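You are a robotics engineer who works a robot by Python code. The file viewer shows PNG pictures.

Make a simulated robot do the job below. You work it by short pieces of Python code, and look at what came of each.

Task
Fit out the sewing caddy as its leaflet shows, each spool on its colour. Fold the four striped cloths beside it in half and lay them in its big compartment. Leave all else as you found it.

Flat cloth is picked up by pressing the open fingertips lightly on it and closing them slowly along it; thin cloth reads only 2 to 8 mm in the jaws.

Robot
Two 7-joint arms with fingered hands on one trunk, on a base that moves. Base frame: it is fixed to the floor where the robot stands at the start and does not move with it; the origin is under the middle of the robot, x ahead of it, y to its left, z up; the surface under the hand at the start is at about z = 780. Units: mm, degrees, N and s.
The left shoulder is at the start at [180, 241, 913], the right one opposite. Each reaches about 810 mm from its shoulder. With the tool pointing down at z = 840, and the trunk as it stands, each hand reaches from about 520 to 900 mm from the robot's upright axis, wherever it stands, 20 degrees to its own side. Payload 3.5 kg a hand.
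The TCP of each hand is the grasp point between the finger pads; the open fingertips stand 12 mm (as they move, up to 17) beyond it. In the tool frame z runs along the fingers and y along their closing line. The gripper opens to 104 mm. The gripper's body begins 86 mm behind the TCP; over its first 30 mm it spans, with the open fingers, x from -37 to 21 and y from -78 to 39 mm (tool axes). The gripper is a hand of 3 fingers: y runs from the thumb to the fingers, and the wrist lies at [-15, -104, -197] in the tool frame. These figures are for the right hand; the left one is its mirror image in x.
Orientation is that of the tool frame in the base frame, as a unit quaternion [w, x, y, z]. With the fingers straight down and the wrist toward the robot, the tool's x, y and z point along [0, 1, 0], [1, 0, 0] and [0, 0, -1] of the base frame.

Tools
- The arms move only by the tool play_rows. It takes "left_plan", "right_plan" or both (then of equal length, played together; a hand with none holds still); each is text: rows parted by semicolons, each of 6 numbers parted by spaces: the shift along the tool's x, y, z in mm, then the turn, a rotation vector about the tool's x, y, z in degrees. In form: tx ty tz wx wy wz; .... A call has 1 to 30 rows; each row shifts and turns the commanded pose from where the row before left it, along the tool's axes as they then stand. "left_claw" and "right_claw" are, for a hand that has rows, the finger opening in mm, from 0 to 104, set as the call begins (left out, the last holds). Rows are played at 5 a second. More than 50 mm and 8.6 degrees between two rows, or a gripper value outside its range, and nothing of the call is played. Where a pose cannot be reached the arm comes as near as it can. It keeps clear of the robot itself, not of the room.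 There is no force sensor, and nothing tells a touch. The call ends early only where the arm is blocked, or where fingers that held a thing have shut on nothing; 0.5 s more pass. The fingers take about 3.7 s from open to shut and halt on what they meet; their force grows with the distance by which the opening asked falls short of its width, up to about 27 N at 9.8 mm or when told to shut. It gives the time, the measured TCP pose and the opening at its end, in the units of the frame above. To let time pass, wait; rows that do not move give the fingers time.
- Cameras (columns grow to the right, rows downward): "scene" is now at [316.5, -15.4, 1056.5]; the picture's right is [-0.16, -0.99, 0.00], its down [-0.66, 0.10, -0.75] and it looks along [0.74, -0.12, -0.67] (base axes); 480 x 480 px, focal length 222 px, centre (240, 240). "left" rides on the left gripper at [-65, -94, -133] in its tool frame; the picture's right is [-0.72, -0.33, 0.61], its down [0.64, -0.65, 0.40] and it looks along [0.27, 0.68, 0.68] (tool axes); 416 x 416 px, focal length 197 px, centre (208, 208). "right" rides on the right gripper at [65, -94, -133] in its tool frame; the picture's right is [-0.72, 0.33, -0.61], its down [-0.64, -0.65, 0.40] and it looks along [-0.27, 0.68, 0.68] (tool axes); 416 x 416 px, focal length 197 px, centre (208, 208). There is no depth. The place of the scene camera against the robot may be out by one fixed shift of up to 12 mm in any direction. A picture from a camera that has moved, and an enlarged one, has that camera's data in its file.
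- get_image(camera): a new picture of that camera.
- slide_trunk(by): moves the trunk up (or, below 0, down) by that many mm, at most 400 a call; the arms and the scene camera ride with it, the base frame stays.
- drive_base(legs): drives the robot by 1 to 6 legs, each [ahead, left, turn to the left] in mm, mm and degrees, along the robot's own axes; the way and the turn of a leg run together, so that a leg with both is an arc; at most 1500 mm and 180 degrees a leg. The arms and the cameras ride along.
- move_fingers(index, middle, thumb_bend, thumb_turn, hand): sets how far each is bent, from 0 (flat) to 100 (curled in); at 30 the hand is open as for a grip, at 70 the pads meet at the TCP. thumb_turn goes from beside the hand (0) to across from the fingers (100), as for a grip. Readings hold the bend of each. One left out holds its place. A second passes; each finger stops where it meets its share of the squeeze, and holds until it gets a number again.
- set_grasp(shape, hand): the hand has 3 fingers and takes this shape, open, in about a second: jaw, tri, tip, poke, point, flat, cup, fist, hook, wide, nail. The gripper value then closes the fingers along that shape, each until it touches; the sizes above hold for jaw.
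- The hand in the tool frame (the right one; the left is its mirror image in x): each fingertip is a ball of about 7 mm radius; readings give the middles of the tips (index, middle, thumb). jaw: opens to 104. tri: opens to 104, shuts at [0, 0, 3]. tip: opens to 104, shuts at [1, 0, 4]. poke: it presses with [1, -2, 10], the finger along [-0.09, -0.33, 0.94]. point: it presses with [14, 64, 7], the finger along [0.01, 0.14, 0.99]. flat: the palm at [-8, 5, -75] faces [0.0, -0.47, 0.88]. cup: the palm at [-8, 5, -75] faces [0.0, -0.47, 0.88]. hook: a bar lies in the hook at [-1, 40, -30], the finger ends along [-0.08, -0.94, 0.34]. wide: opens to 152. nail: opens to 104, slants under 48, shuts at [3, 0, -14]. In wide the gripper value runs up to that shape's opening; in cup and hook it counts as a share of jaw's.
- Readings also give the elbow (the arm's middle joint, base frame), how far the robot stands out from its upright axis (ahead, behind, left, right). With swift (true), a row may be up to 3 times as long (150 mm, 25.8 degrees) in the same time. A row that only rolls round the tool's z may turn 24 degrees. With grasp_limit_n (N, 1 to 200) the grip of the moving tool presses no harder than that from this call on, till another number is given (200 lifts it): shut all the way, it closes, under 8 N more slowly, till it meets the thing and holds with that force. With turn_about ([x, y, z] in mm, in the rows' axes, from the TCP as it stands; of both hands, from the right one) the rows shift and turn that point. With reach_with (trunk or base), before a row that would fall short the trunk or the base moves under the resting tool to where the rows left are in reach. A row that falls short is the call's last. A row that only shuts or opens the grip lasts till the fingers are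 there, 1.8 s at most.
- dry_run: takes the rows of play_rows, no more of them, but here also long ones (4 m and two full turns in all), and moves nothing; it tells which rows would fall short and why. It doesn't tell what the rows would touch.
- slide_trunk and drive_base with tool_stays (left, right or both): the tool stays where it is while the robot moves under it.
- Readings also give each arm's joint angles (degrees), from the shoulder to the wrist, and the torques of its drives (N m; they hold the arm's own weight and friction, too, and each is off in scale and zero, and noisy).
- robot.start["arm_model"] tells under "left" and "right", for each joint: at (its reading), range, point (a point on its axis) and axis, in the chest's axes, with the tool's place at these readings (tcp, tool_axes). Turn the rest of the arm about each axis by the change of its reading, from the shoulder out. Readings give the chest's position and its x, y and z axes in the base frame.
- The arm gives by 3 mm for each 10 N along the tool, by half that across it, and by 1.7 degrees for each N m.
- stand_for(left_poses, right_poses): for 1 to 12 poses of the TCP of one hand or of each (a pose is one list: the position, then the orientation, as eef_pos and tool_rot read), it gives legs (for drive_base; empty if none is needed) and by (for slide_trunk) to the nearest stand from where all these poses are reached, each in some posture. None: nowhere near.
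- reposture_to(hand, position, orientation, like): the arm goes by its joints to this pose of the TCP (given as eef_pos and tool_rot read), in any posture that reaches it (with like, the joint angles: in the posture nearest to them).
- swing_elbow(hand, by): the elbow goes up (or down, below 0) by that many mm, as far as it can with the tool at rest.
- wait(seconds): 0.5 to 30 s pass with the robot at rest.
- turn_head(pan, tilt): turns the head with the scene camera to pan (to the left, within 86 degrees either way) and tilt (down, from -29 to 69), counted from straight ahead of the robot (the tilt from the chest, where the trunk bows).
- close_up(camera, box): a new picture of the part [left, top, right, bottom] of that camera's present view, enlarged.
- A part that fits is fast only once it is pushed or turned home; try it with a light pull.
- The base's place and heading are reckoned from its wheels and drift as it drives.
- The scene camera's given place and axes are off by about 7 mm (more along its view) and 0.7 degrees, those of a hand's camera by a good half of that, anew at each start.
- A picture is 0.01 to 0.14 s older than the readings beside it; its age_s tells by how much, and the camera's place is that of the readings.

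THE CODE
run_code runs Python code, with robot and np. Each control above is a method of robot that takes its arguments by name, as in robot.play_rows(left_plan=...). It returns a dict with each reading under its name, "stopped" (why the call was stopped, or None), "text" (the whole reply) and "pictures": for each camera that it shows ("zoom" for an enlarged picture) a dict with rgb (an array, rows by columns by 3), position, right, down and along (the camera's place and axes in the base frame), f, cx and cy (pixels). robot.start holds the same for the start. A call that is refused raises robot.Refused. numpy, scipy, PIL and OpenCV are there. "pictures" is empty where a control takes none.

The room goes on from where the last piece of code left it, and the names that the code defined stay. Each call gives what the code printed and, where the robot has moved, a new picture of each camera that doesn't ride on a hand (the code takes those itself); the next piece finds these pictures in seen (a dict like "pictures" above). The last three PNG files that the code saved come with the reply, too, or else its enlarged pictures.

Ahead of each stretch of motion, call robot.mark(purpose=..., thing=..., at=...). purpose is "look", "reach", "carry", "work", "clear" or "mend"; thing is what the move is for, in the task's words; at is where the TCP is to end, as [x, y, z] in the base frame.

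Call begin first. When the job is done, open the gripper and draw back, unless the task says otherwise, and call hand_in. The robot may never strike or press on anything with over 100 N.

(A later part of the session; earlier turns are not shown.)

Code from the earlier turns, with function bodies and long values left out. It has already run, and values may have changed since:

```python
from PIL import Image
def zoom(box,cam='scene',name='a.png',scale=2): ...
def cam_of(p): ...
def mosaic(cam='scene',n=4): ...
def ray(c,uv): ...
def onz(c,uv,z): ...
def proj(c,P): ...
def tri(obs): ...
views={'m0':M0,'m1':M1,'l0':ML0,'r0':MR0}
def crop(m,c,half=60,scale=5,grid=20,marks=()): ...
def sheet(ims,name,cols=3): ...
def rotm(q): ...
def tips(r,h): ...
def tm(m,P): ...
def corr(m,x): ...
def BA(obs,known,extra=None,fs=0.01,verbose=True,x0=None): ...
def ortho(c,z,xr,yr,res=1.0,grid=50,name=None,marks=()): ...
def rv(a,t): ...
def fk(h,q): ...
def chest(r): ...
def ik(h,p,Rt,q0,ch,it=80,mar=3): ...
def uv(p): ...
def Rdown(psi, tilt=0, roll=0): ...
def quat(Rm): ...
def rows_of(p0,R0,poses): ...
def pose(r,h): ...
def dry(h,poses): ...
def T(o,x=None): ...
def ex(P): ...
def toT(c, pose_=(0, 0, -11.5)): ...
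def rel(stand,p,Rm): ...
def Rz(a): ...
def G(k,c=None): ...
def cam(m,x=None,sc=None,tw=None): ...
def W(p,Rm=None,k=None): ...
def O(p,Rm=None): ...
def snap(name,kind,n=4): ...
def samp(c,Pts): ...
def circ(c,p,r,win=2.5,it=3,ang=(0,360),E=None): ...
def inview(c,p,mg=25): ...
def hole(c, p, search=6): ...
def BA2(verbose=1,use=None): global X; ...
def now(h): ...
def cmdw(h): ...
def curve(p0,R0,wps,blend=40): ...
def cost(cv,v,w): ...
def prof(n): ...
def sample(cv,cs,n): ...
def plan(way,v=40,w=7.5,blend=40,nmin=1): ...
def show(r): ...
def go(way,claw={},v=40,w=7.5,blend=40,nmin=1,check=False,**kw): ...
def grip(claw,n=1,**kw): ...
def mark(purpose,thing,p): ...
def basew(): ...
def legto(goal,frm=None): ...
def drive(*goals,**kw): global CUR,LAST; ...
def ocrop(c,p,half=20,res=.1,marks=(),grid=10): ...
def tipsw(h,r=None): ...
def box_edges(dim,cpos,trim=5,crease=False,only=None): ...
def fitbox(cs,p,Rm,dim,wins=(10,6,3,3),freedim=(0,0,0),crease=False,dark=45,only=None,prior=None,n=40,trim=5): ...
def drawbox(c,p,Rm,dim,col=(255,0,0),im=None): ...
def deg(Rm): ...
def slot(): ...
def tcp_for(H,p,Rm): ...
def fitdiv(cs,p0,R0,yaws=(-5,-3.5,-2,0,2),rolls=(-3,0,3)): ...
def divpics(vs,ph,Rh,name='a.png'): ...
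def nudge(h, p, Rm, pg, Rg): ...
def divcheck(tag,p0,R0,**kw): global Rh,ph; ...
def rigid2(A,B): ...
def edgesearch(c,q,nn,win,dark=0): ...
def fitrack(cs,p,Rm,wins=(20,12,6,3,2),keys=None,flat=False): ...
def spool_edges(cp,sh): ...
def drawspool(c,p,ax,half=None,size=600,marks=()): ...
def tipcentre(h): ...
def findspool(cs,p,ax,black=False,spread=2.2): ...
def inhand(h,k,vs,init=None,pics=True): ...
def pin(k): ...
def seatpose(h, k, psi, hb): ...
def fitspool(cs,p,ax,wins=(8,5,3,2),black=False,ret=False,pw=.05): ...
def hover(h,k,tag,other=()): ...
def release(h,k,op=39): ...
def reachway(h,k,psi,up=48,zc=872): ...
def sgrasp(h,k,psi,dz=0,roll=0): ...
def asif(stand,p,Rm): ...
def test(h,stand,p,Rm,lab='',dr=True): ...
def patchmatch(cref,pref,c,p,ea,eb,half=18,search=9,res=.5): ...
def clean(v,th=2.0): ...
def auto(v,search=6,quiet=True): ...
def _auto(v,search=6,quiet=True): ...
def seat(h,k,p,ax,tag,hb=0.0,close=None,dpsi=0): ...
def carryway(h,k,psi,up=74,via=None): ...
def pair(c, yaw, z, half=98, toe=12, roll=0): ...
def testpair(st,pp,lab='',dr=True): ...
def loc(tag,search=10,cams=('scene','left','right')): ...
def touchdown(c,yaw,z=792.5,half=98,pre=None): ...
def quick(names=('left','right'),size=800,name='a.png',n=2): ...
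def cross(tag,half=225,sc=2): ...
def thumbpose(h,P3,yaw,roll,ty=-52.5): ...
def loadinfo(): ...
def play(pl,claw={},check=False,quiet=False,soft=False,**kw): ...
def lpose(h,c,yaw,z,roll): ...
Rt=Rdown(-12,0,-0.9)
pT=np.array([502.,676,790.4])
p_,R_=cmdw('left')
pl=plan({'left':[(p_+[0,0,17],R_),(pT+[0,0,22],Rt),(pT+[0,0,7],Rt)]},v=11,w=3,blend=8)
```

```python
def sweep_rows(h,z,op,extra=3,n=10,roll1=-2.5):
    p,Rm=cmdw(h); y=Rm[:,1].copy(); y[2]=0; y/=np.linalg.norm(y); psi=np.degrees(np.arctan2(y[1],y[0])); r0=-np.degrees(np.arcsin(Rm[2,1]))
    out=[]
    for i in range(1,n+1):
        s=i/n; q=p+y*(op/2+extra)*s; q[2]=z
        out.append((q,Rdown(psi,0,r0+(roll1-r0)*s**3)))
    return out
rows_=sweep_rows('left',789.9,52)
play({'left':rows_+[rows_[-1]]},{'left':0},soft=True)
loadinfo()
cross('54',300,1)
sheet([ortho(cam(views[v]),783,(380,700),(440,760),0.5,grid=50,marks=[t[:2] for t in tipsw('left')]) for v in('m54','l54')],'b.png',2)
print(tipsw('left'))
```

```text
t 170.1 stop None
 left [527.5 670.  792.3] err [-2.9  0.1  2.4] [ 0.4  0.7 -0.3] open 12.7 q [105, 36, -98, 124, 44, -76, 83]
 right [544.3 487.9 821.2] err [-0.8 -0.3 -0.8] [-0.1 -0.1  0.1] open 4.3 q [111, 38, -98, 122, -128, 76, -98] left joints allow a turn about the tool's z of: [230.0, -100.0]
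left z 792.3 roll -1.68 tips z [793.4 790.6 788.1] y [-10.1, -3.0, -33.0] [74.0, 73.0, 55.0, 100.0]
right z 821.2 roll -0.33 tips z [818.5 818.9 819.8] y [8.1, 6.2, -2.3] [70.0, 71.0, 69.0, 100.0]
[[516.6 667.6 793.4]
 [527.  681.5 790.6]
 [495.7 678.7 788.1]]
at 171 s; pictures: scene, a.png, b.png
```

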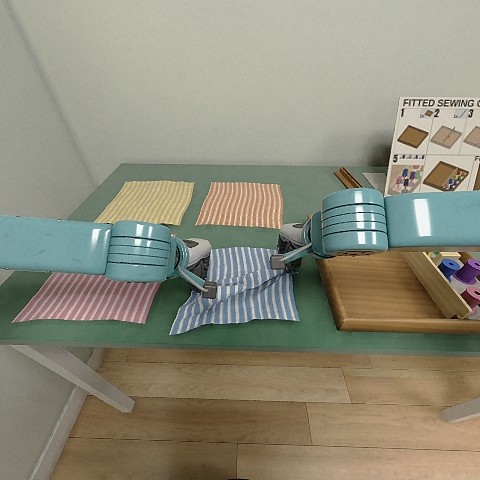

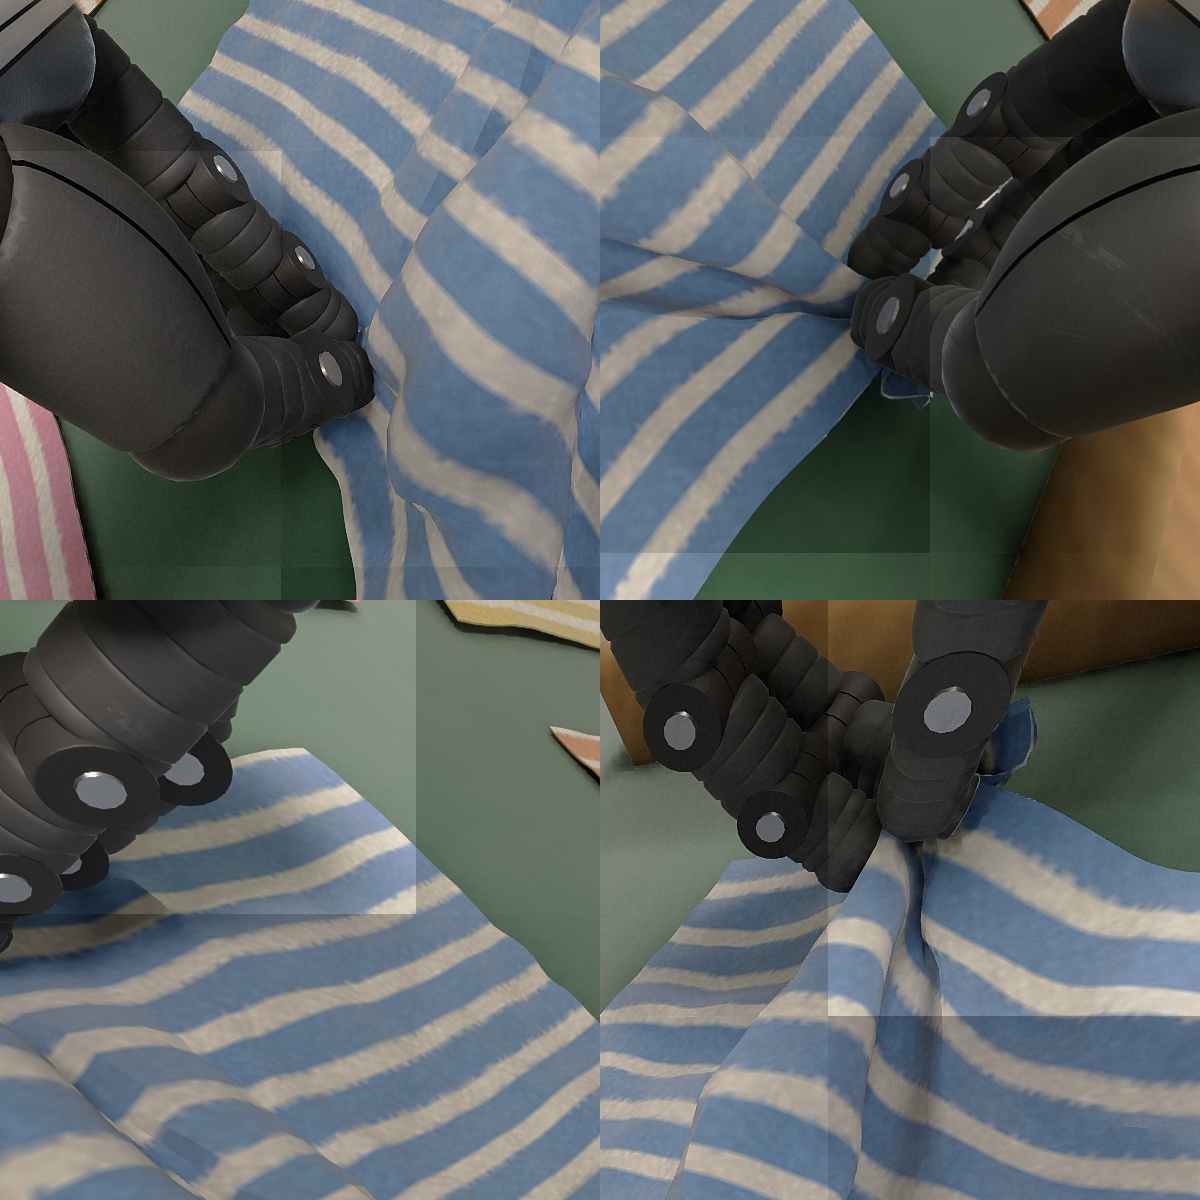

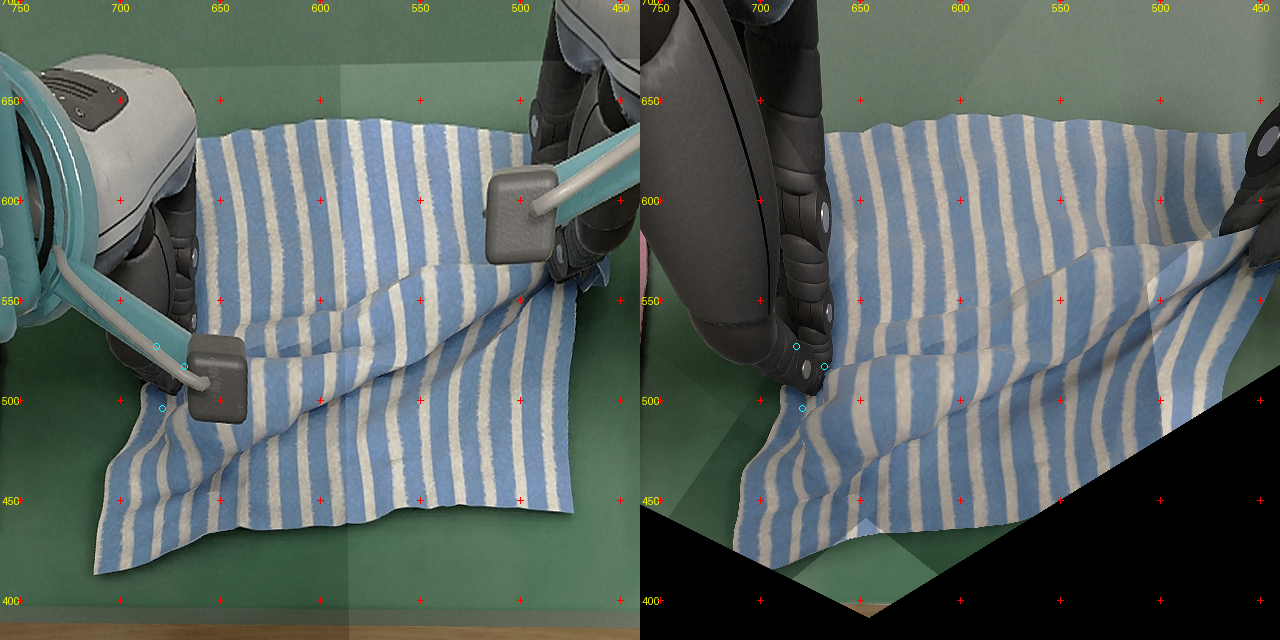

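```python
r_=robot.get_image(camera='left'); print({k:r_[k] for k in r_ if k.startswith('left')})
p_,R_=cmdw('left'); print(p_)
mark('work','blue cloth',[531,672,822])
pl={'left':[(p_+[0,0,dz],R_) for dz in(3,7,13,21,28,32)]}
play(pl,{},soft=True)
loadinfo()
cross('55',300,1)
sheet([ortho(cam(views[v]),783,(380,700),(440,760),0.5,grid=50,marks=[t[:2] for t in tipsw('left')]) for v in('m55','l55')],'b.png',2)
```

```text
{}
[530.4 670.  789.9]
t 172.3 stop stopped in row 6 (left hand): the held thing left the tool; the commanded pose is now the measured one
 left [530.6 670.5 819.6] err [0. 0. 0.] [0. 0. 0.] open 0.0 q [108, 37, -96, 125, 48, -77, 82]
 right [545.2 487.9 820.6] err [ 0.1 -0.3 -1.4] [-0.1 -0.1  0.1] open 4.3 q [111, 38, -98, 122, -128, 76, -98] left joints allow a turn about the tool's z of: [230.0, -100.0] stopped in row 6 (left hand): the held thing left the tool; the commanded pose is now the measured one
left z 819.6 roll -2.41 tips z [815.1 815.6 815.5] y [3.1, 3.2, -7.8] [70.0, 71.0, 70.0, 100.0]
right z 820.6 roll -0.33 tips z [817.9 818.3 819.2] y [8.1, 6.2, -2.3] [70.0, 71.0, 69.0, 100.0]
at 173 s; pictures: scene, a.png, b.png
```

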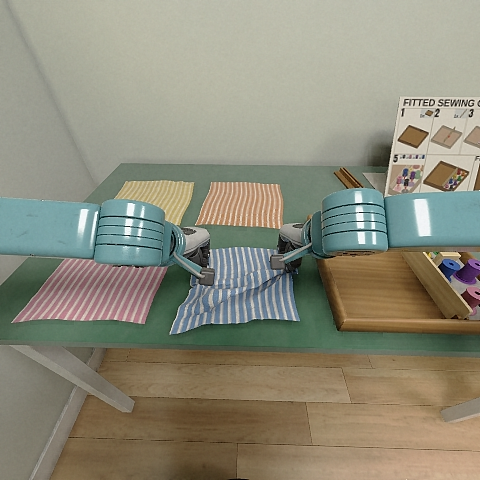

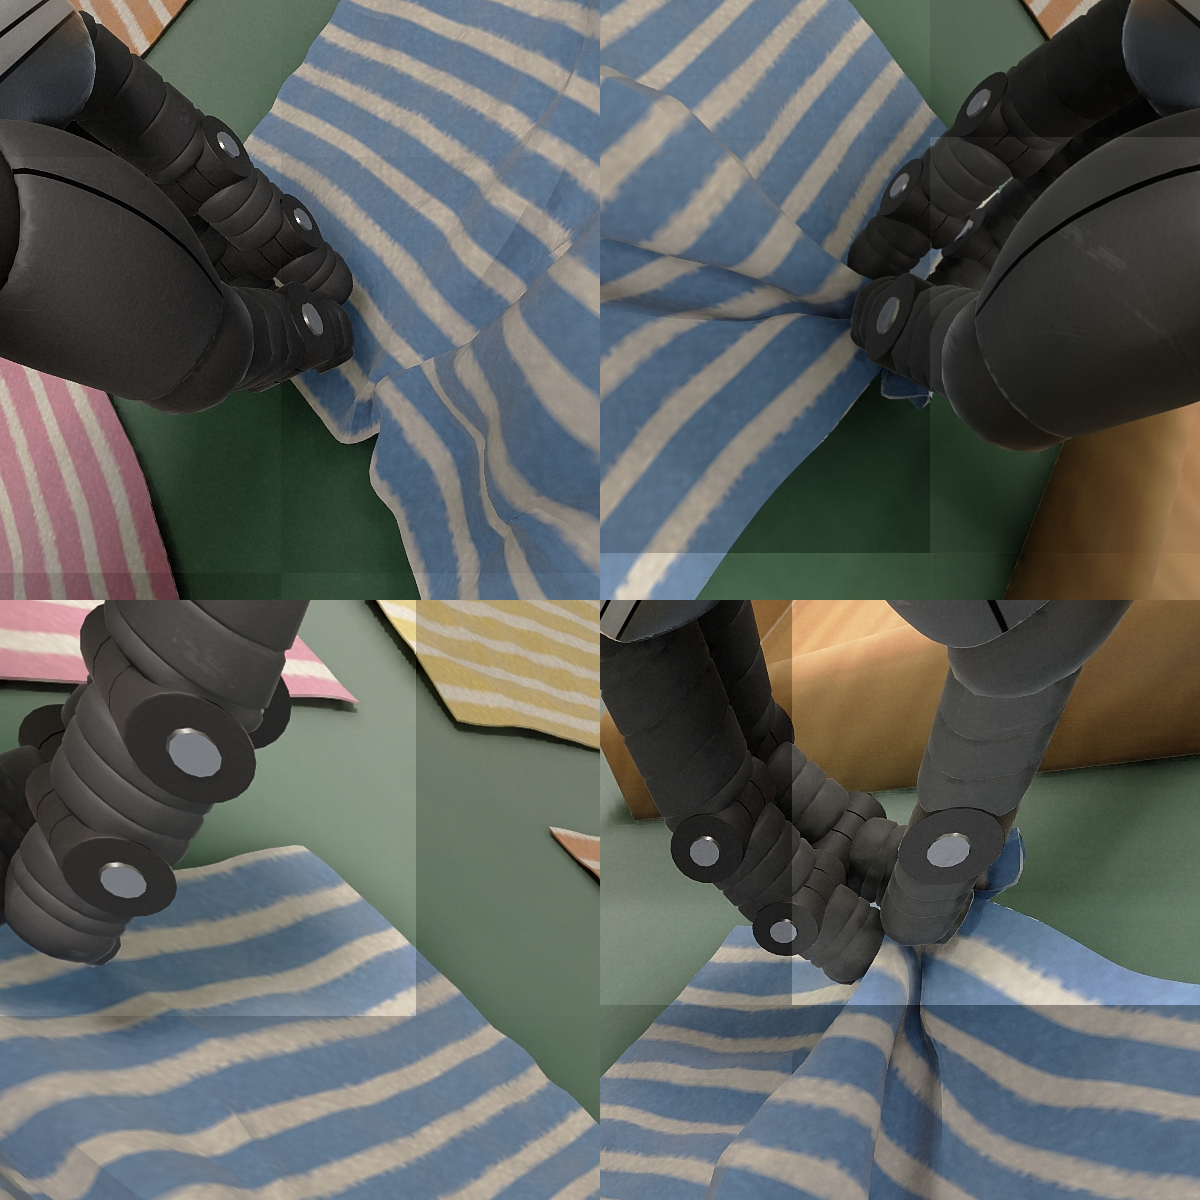

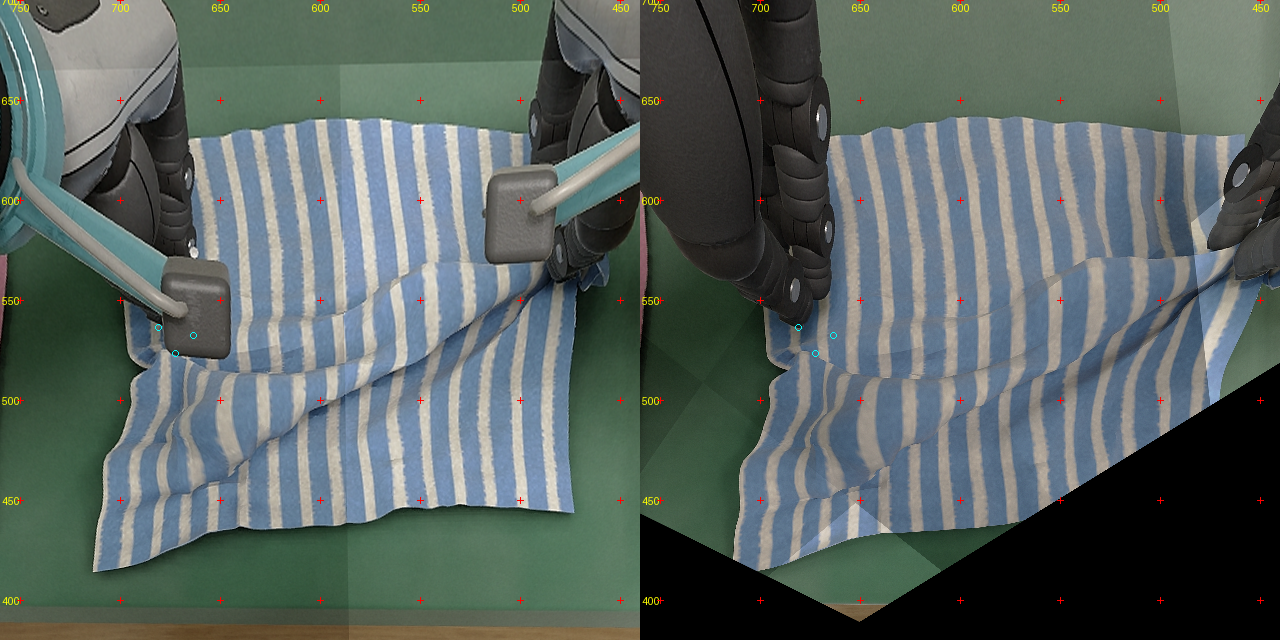

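```python
ims=[]
for v,P3,hf in(('l53',[430,700,785],200),('m53',[430,700,785],100),('l55',[505,690,785],200),('r50',[565,700,790],133),('l50',[560,690,790],200),('l55',[548,470,820],100)):
    c=cam(views[v]); n_=c['rgb'].shape[0]; q=np.clip(proj(c,np.array(P3,float)),hf,n_-hf); im=crop(views[v],q,hf,2,0).resize((700,700),Image.BICUBIC); ims.append(im)
sheet(ims,'a.png',3)
```

```text
at 173 s; pictures: none, as the robot has not moved
```

View /tmp/a.png

```text
The path /tmp/a.png does not exist. Please provide a valid path.
```

```python
sheet(ims,'f.png',3); print(len(ims))
```

```text
6
at 173 s; pictures: none, as the robot has not moved
```

```python
sheet(ims[:2],'a.png',2); sheet(ims[2:4],'b.png',2); sheet(ims[4:],'c.png',2)
```

```text
at 173 s; pictures: a.png, b.png, c.png
```

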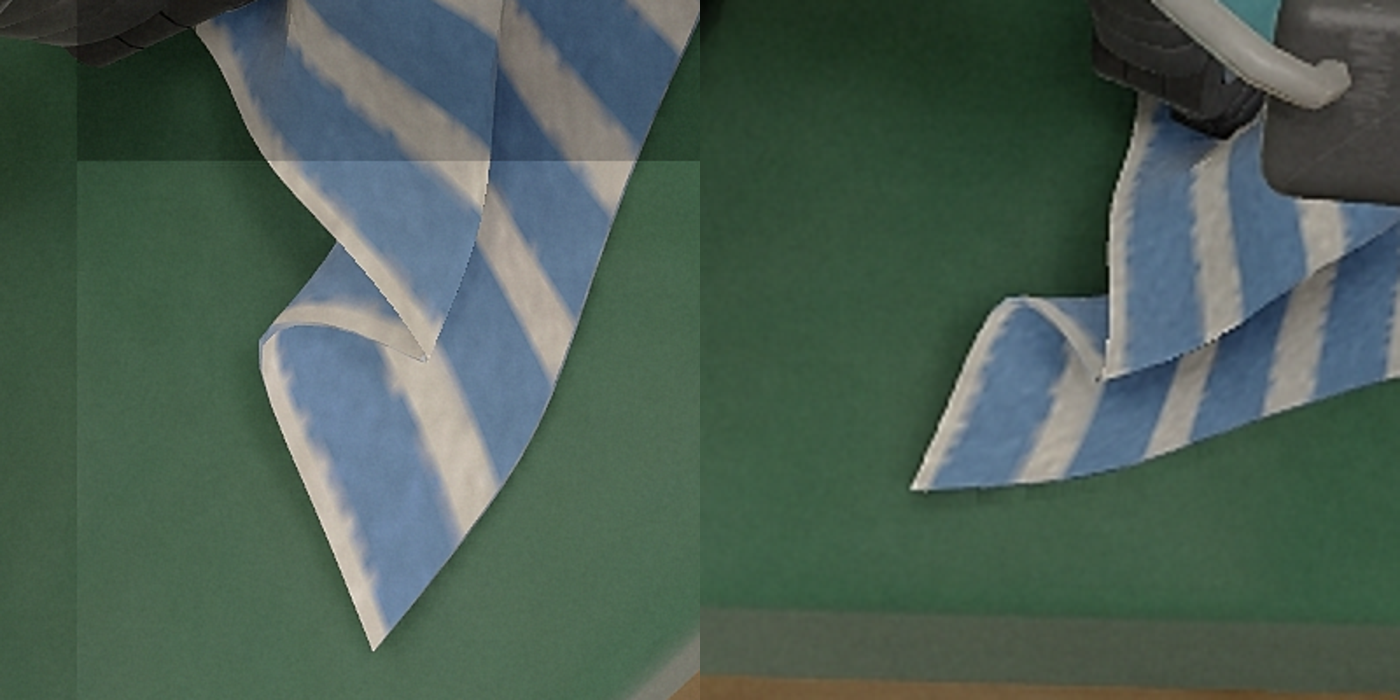

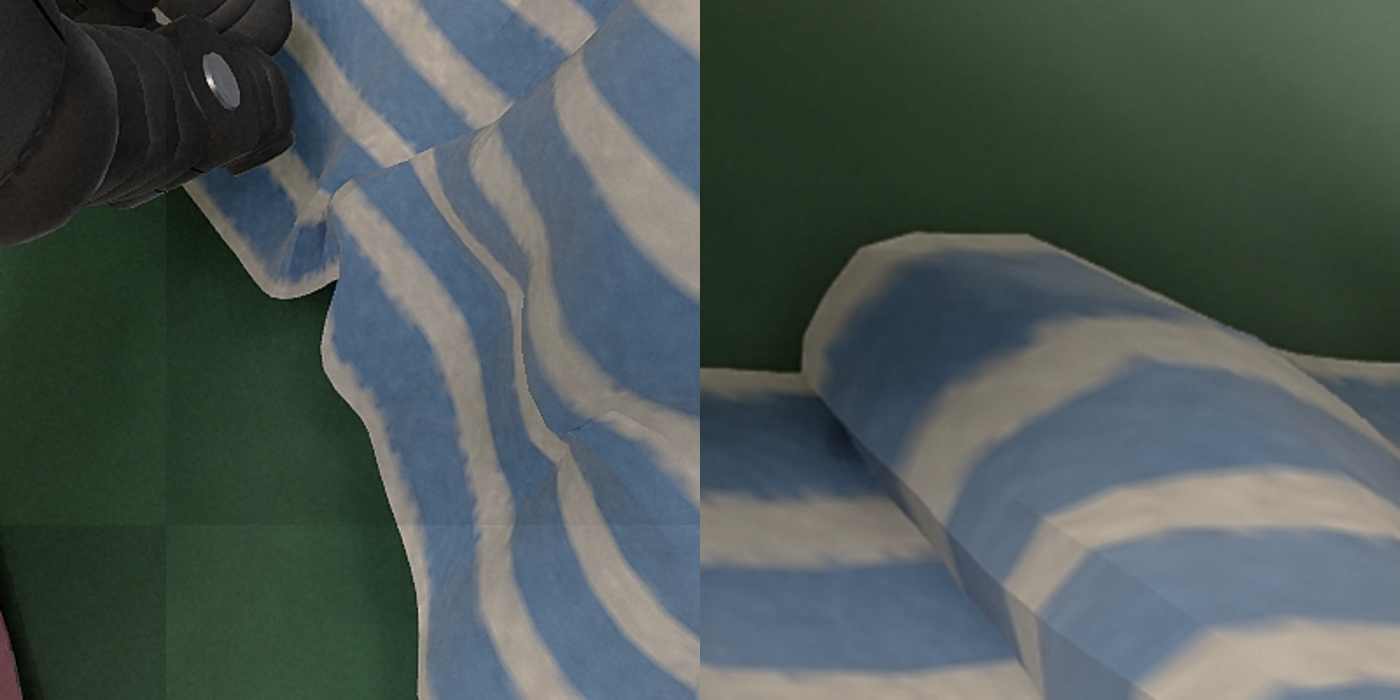

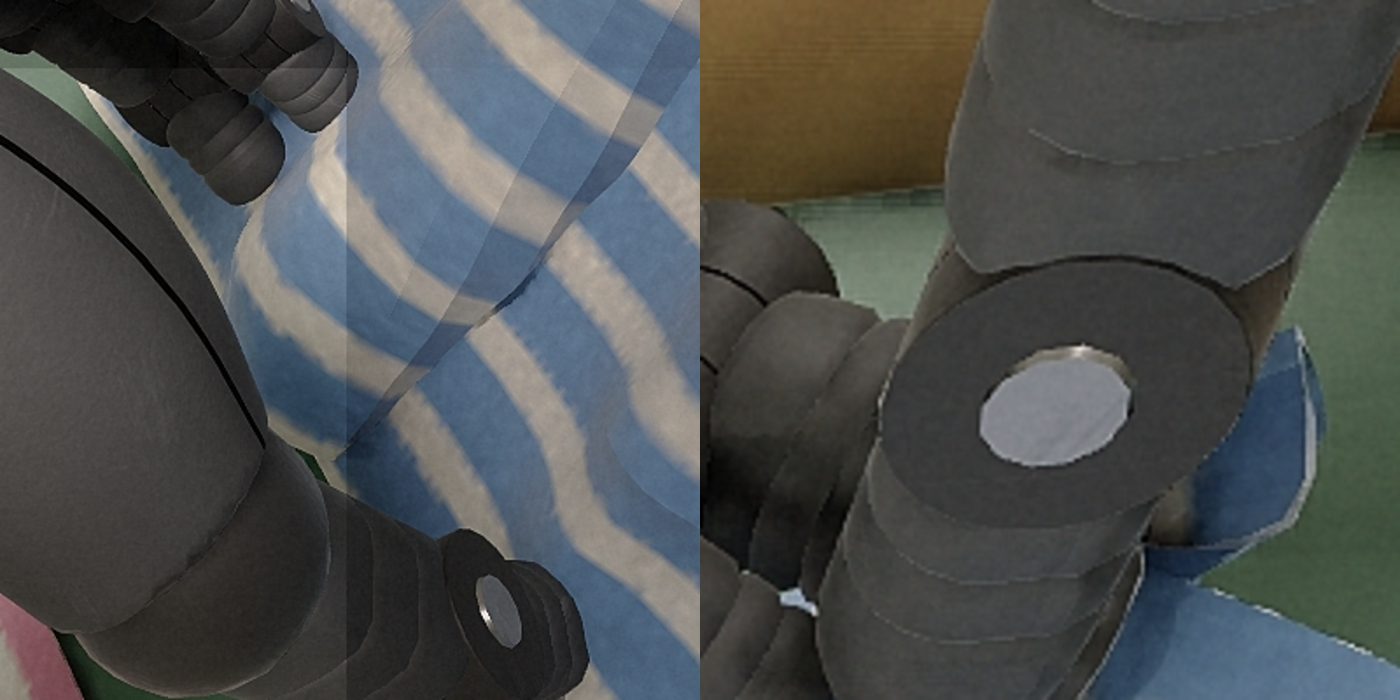

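```python
def uncrop(v,P3,hf,xy):
    c=cam(views[v]); n_=c['rgb'].shape[0]; q=np.clip(proj(c,np.array(P3,float)),hf,n_-hf); o=np.array([int(q[0]-hf),int(q[1]-hf)]); return o+np.array(xy)*2*hf/700
pts_=[]
for a_,b_ in(((373,650),(212,488)),((264,338),(312,298)),((428,360),(400,378)),((262,155),(412,205))):
    ua=uncrop('l53',[430,700,785],200,a_); ub=uncrop('m53',[430,700,785],100,b_)
    try: r_=tri([(cam(views['l53']),ua),(cam(views['m53']),ub)])
    except Exception as e: r_=e
    print(r_, onz(cam(views['l53']),ua,783), onz(cam(views['m53']),ub,783))
```

```text
(array([412.1, 714.3, 783.6]), [0.0, 0.0]) [412.2 714.6 783. ] [412.4 714.5 783. ]
(array([435.3, 705.7, 788.7]), [0.1, 0.1]) [437.2 708.6 783. ] [438.2 707.5 783. ]
(array([422.9, 690.8, 791.9]), [0.1, 0.1]) [425.2 694.5 783. ] [427.3 693.4 783. ]
(array([446.9, 694.2, 791.7]), [0.3, 0.3]) [450.3 697.9 783. ] [451.9 696.8 783. ]
at 173 s; pictures: none, as the robot has not moved
```

```python
Rt=Rdown(-6,0,-0.9); pT=np.array([500.,684,790.9]); p_,R_=cmdw('left')
mark('mend','blue cloth',pT)
pl=plan({'left':[(pT+[0,0,24],Rt),(pT+[0,0,7],Rt)]},v=7,w=2,blend=8)
pl['left']+= [(pT+[0,0,3],Rt),(pT,Rt)]
print(len(pl['left']))
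play(pl,{'left':53})
loadinfo(); print(tipsw('left'))
y_=Rdown(-6)[:,1]
rows_=[(pT-y_*21.5*i/8,Rt) for i in range(1,9)]
play({'left':rows_},{'left':96},soft=True)
loadinfo(); print(tipsw('left'))
snap('m56','scene'); snap('l56','left'); snap('r56','right')
sheet([ortho(cam(views[v]),783,(360,680),(440,760),0.5,grid=50,marks=[t[:2] for t in tipsw('left')]) for v in('m56','l56')],'b.png',2)
Image.fromarray(views['l56']['rgb']).resize((1000,1000),Image.LANCZOS).save('a.png')
```

```text
11
t 175.0 stop None
 left [499.9 684.1 792.5] err [-0.1  0.1  1.6] [-0.2 -0.1  0. ] open 50.5 q [104, 38, -98, 131, 44, -84, 92]
 right [545.  487.8 820.8] err [-0.1 -0.3 -1.2] [-0.1 -0.1  0.1] open 4.3 q [111, 38, -98, 122, -128, 76, -98] left joints allow a turn about the tool's z of: [240.0, -90.0]
left z 792.5 roll -1.01 tips z [788.5 789.4 788.7] y [33.3, 32.4, -33.6] [50.0, 50.0, 51.0, 100.0]
right z 820.8 roll -0.33 tips z [818.1 818.5 819.4] y [8.1, 6.2, -2.3] [70.0, 71.0, 69.0, 100.0]
[[532.5 674.7 788.5]
 [533.3 691.8 789.4]
 [466.5 687.7 788.7]]
t 177.1 stop None
 left [478.9 686.3 791.8] err [0.3 0.  0.9] [-0.2  0.1  0. ] open 97.7 q [105, 38, -99, 135, 43, -86, 95]
 right [545.2 487.8 820.4] err [ 0.1 -0.4 -1.6] [-0.1 -0.1  0.1] open 4.3 q [111, 38, -98, 122, -128, 76, -98] left joints allow a turn about the tool's z of: [250.0, -80.0]
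left z 791.8 roll -0.85 tips z [788.3 789.1 788.2] y [53.5, 55.5, -53.3] [33.0, 33.0, 18.0, 98.0]
right z 820.4 roll -0.33 tips z [817.7 818.1 819. ] y [8.1, 6.2, -2.3] [70.0, 71.0, 69.0, 100.0]
[[531.4 673.8 788.3]
 [535.3 691.1 789.1]
 [425.9 691.9 788.2]]
at 177 s; pictures: scene, b.png, a.png
```

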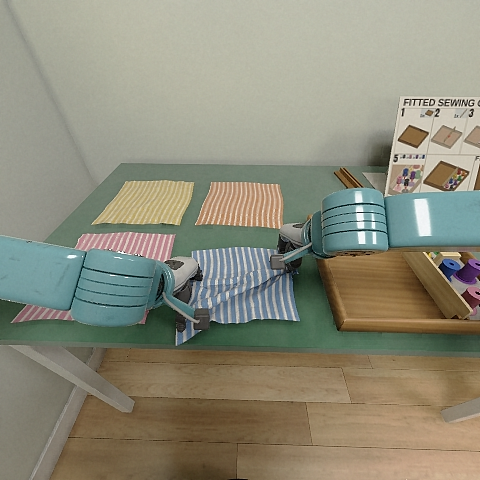

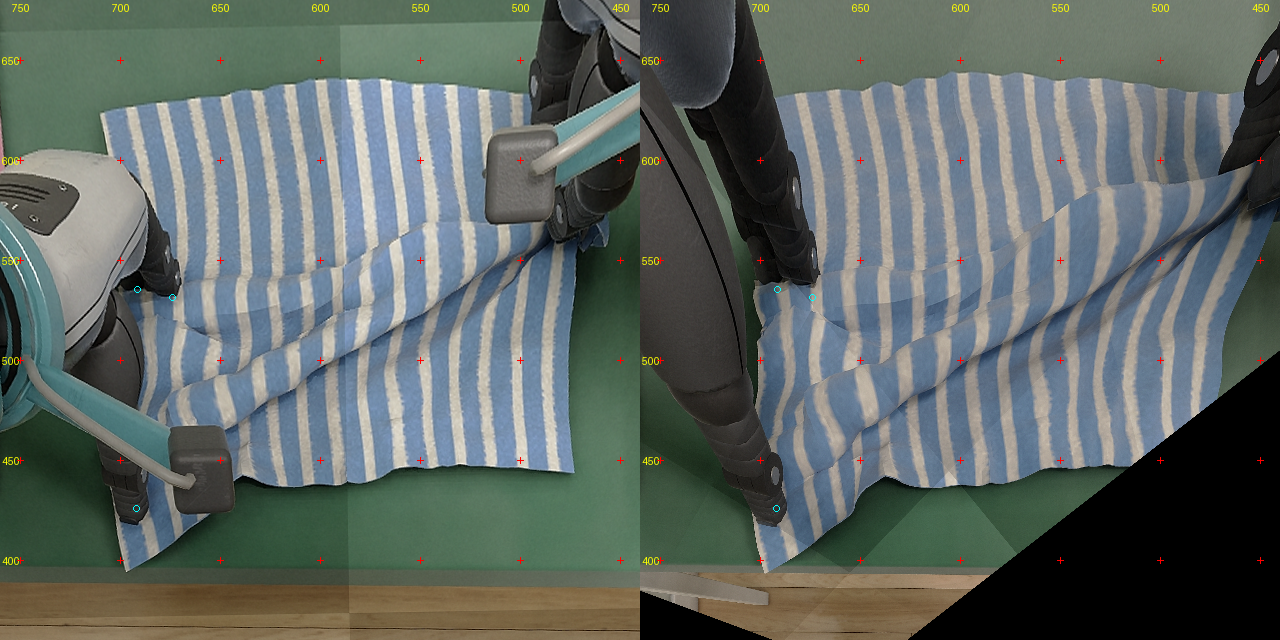

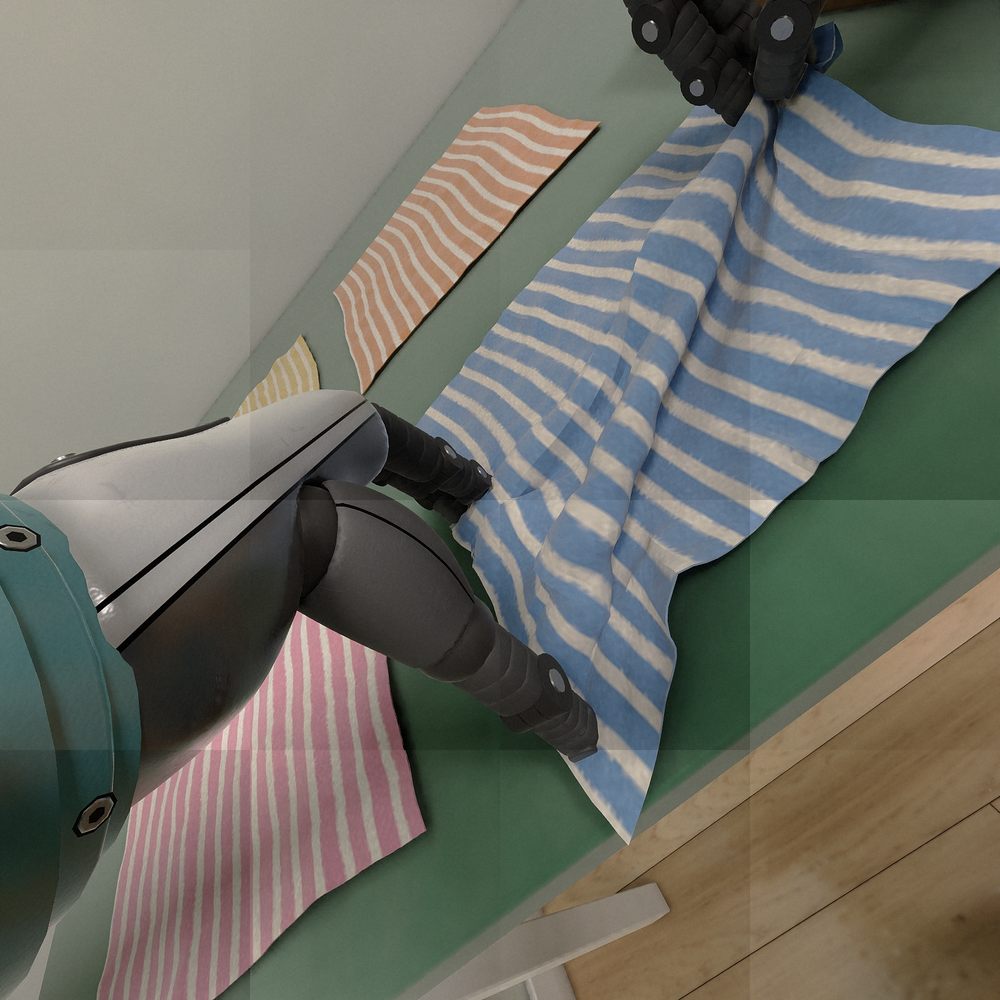

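```python
ims=[]
for v,P3,hf in(('l56',[510,690,790],175),('r56',[520,690,790],175)):
    c=cam(views[v]); n_=c['rgb'].shape[0]; q=np.clip(proj(c,np.array(P3,float)),hf,n_-hf); im=crop(views[v],q,hf,2,0).resize((700,700),Image.BICUBIC); ims.append(im)
sheet(ims,'a.png',2)
c=cam(views['m56']); crop(views['m56'],proj(c,np.array([500,680,790.])),120,4,0).save('b.png')
```

```text
at 177 s; pictures: a.png, b.png
```

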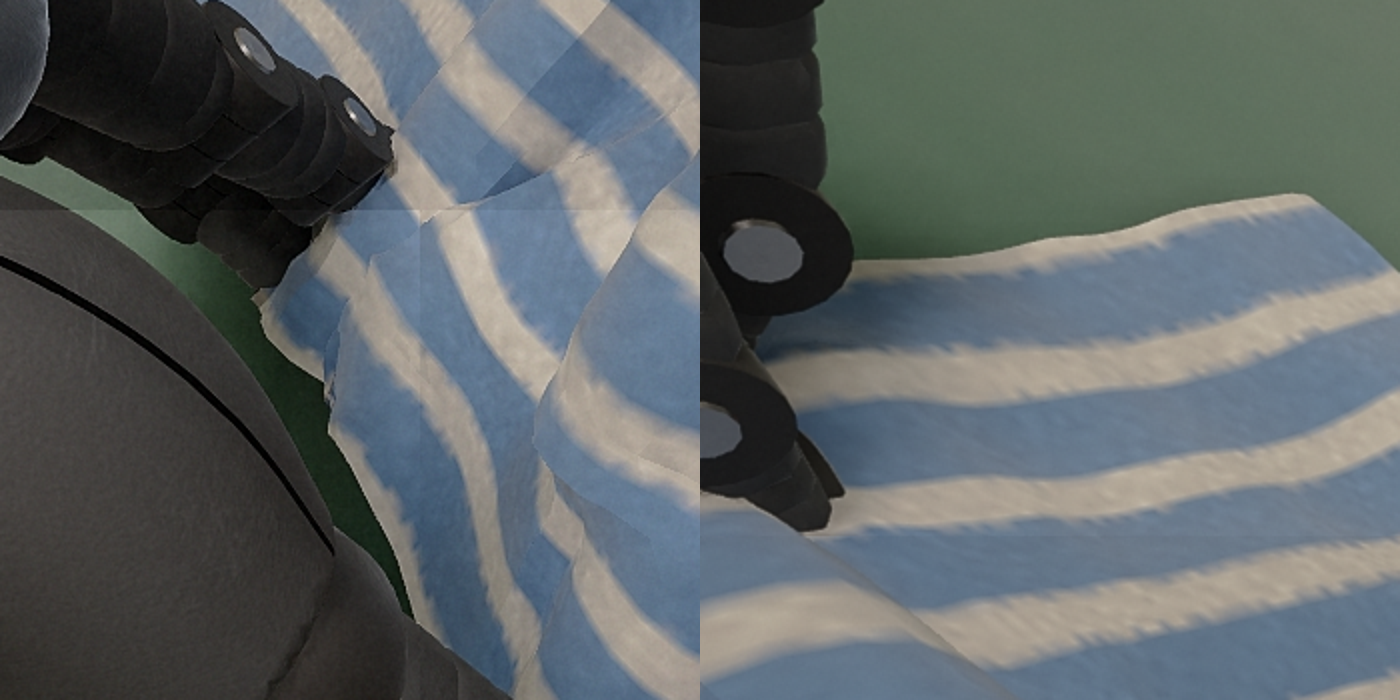

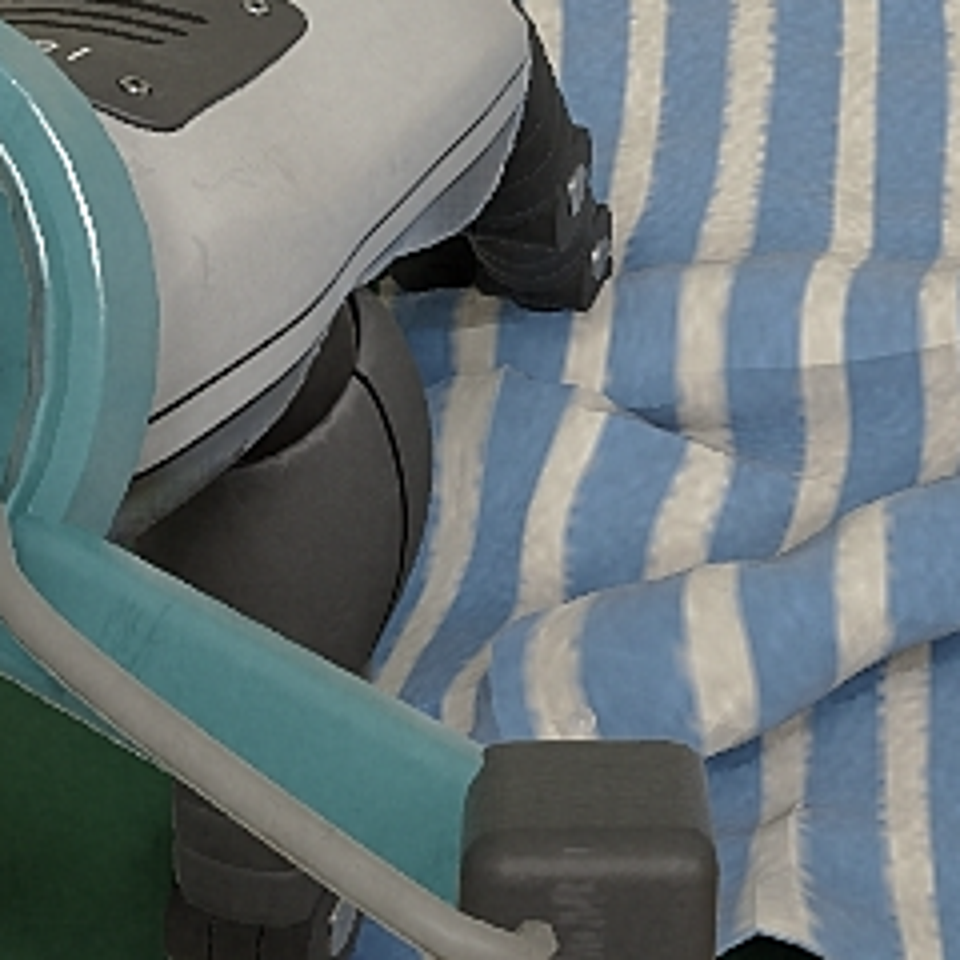

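```python
def showtips(v,P3,hf,h='left',rd=None,size=700):
    m=views[v]; c=cam(m); n_=c['rgb'].shape[0]; q=np.clip(proj(c,np.array(P3,float)),hf,n_-hf)
    mk=[]
    for t in tipsw(h,m['rd'] if rd is None else rd):
        mk.append((*proj(c,t),7*c['f']/((t-c['position'])@c['along'])))
    return crop(m,q,hf,2,0,marks=mk).resize((size,size),Image.BICUBIC)
sheet([showtips('l56',[520,690,790],150),showtips('m56',[520,680,790],80),showtips('r56',[520,690,790],150),showtips('l53',[520,680,790],150)],'a.png',2)
for v in('l56','m56','r56'): print(cam(views[v])['position'])
```

```text
[368.6 630.5 930.1]
[ 237.8  584.7 1179.5]
[446.7 535.8 950.4]
at 177 s; pictures: a.png
```

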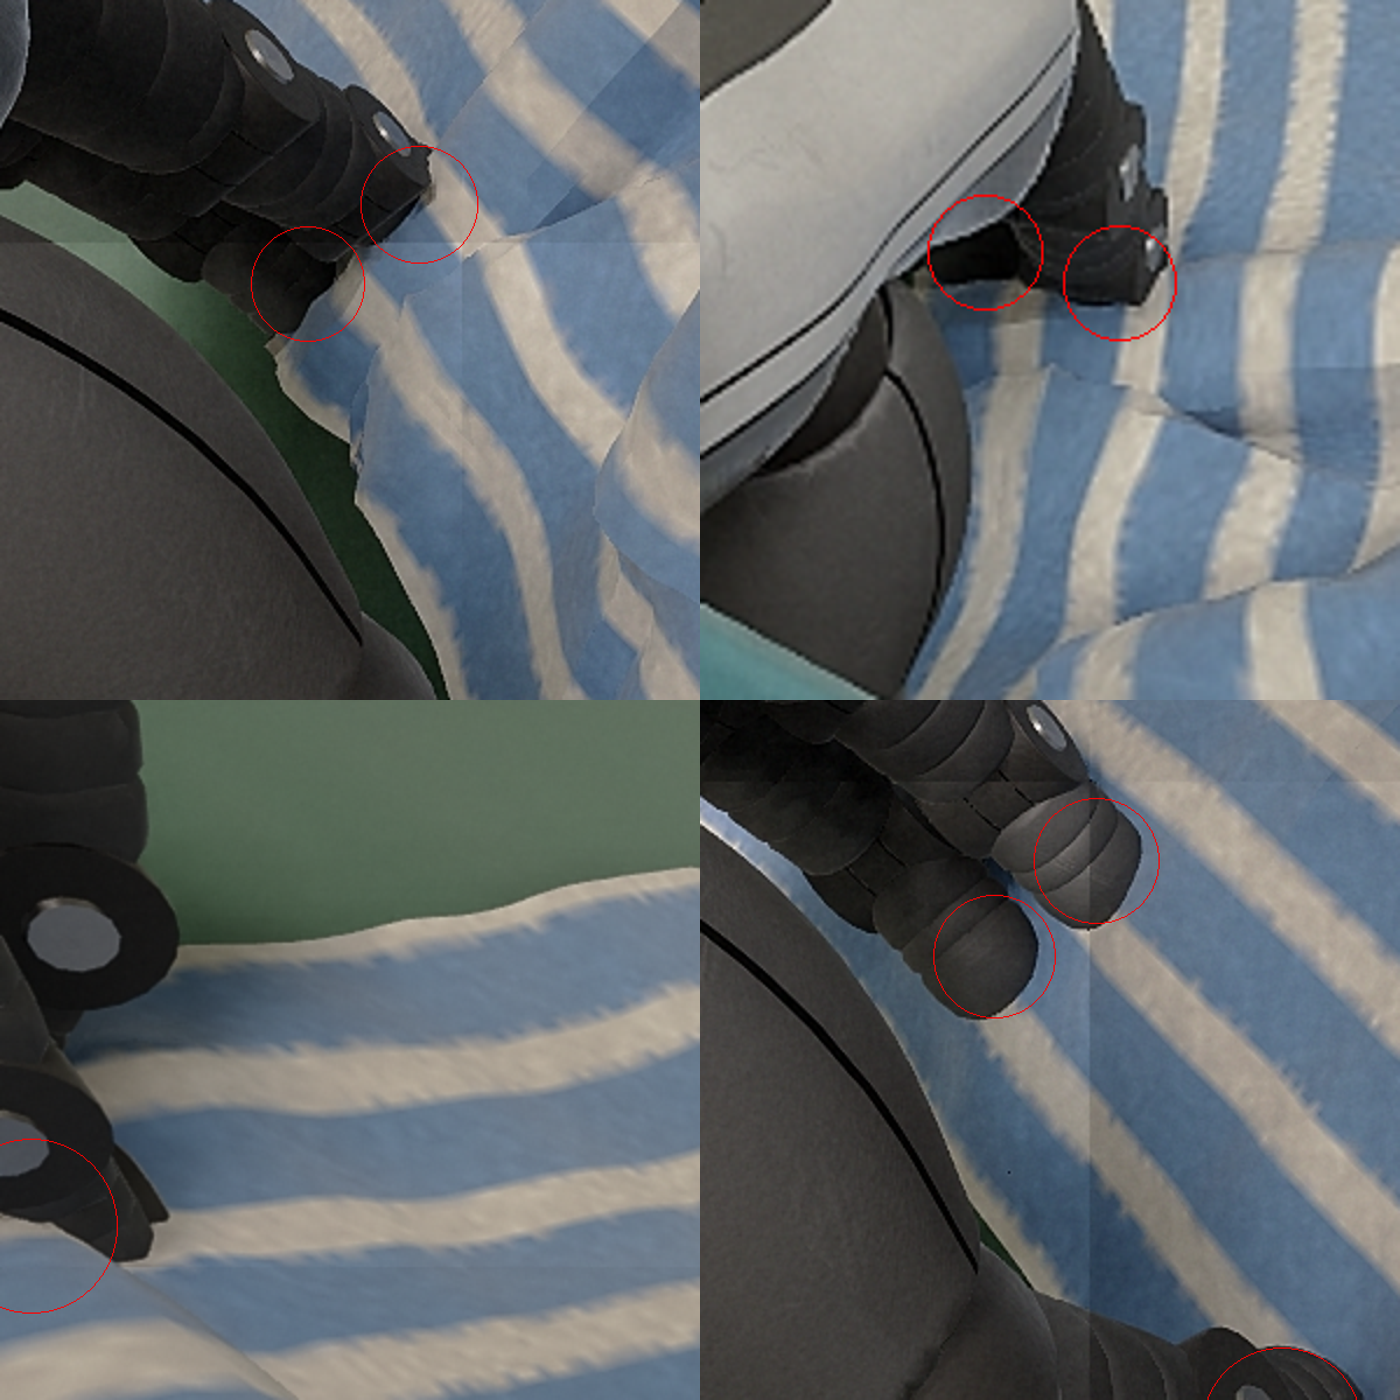

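```python
Rt=Rdown(-4,0,-0.5); pT=np.array([520.,677,790.7]); p_,R_=cmdw('left')
mark('mend','blue cloth',pT+[19,0,0])
pl=plan({'left':[(p_+[0,0,20],R_),(pT+[0,0,22],Rt),(pT+[0,0,7],Rt)]},v=13,w=3,blend=9)
pl['left']+= [(pT+[0,0,3],Rt),(pT,Rt)]
print(len(pl['left']))
play(pl,{'left':66},quiet=True)
loadinfo(); print(tipsw('left'))
y_=Rdown(-4)[:,1]
rows_=[(pT+y_*19*i/7,Rt) for i in range(1,8)]
play({'left':rows_},{'left':104},soft=True)
loadinfo(); print(tipsw('left'))
snap('m57','scene'); snap('l57','left'); snap('r57','right')
sheet([ortho(cam(views[v]),783,(380,700),(440,760),0.5,grid=50,marks=[t[:2] for t in tipsw('left')]) for v in('m57','l57')],'b.png',2)
sheet([Image.fromarray(views[v]['rgb']).resize((800,800),Image.LANCZOS) for v in('l57','r57')],'a.png',2)
```

```text
9
left z 792.1 roll -0.66 tips z [788.7 787.8 788.6] y [39.9, 40.2, -41.1] [44.0, 45.0, 44.0, 99.0]
right z 820.8 roll -0.33 tips z [818.1 818.5 819.4] y [8.1, 6.2, -2.3] [70.0, 71.0, 69.0, 100.0]
[[559.5 667.5 788.7]
 [561.  684.5 787.8]
 [479.1 679.2 788.6]]
t 181.1 stop None
 left [538.5 675.9 791.5] err [-0.4  0.2  0.8] [-0.1 -0.3 -0.2] open 101.4 q [105, 34, -98, 122, 46, -81, 89]
 right [545.1 487.8 820.6] err [ 0.  -0.3 -1.4] [-0.1 -0.1  0.1] open 4.3 q [111, 38, -98, 122, -128, 76, -98] left joints allow a turn about the tool's z of: [230.0, -100.0]
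left z 791.5 roll -0.82 tips z [789.4 788.2 788.6] y [58.0, 57.9, -59.6] [31.0, 31.0, 30.0, 97.0]
right z 820.6 roll -0.33 tips z [817.9 818.3 819.2] y [8.1, 6.2, -2.3] [70.0, 71.0, 69.0, 100.0]
[[596.  665.5 789.4]
 [597.1 682.3 788.2]
 [479.1 680.3 788.6]]
at 181 s; pictures: scene, b.png, a.png
```

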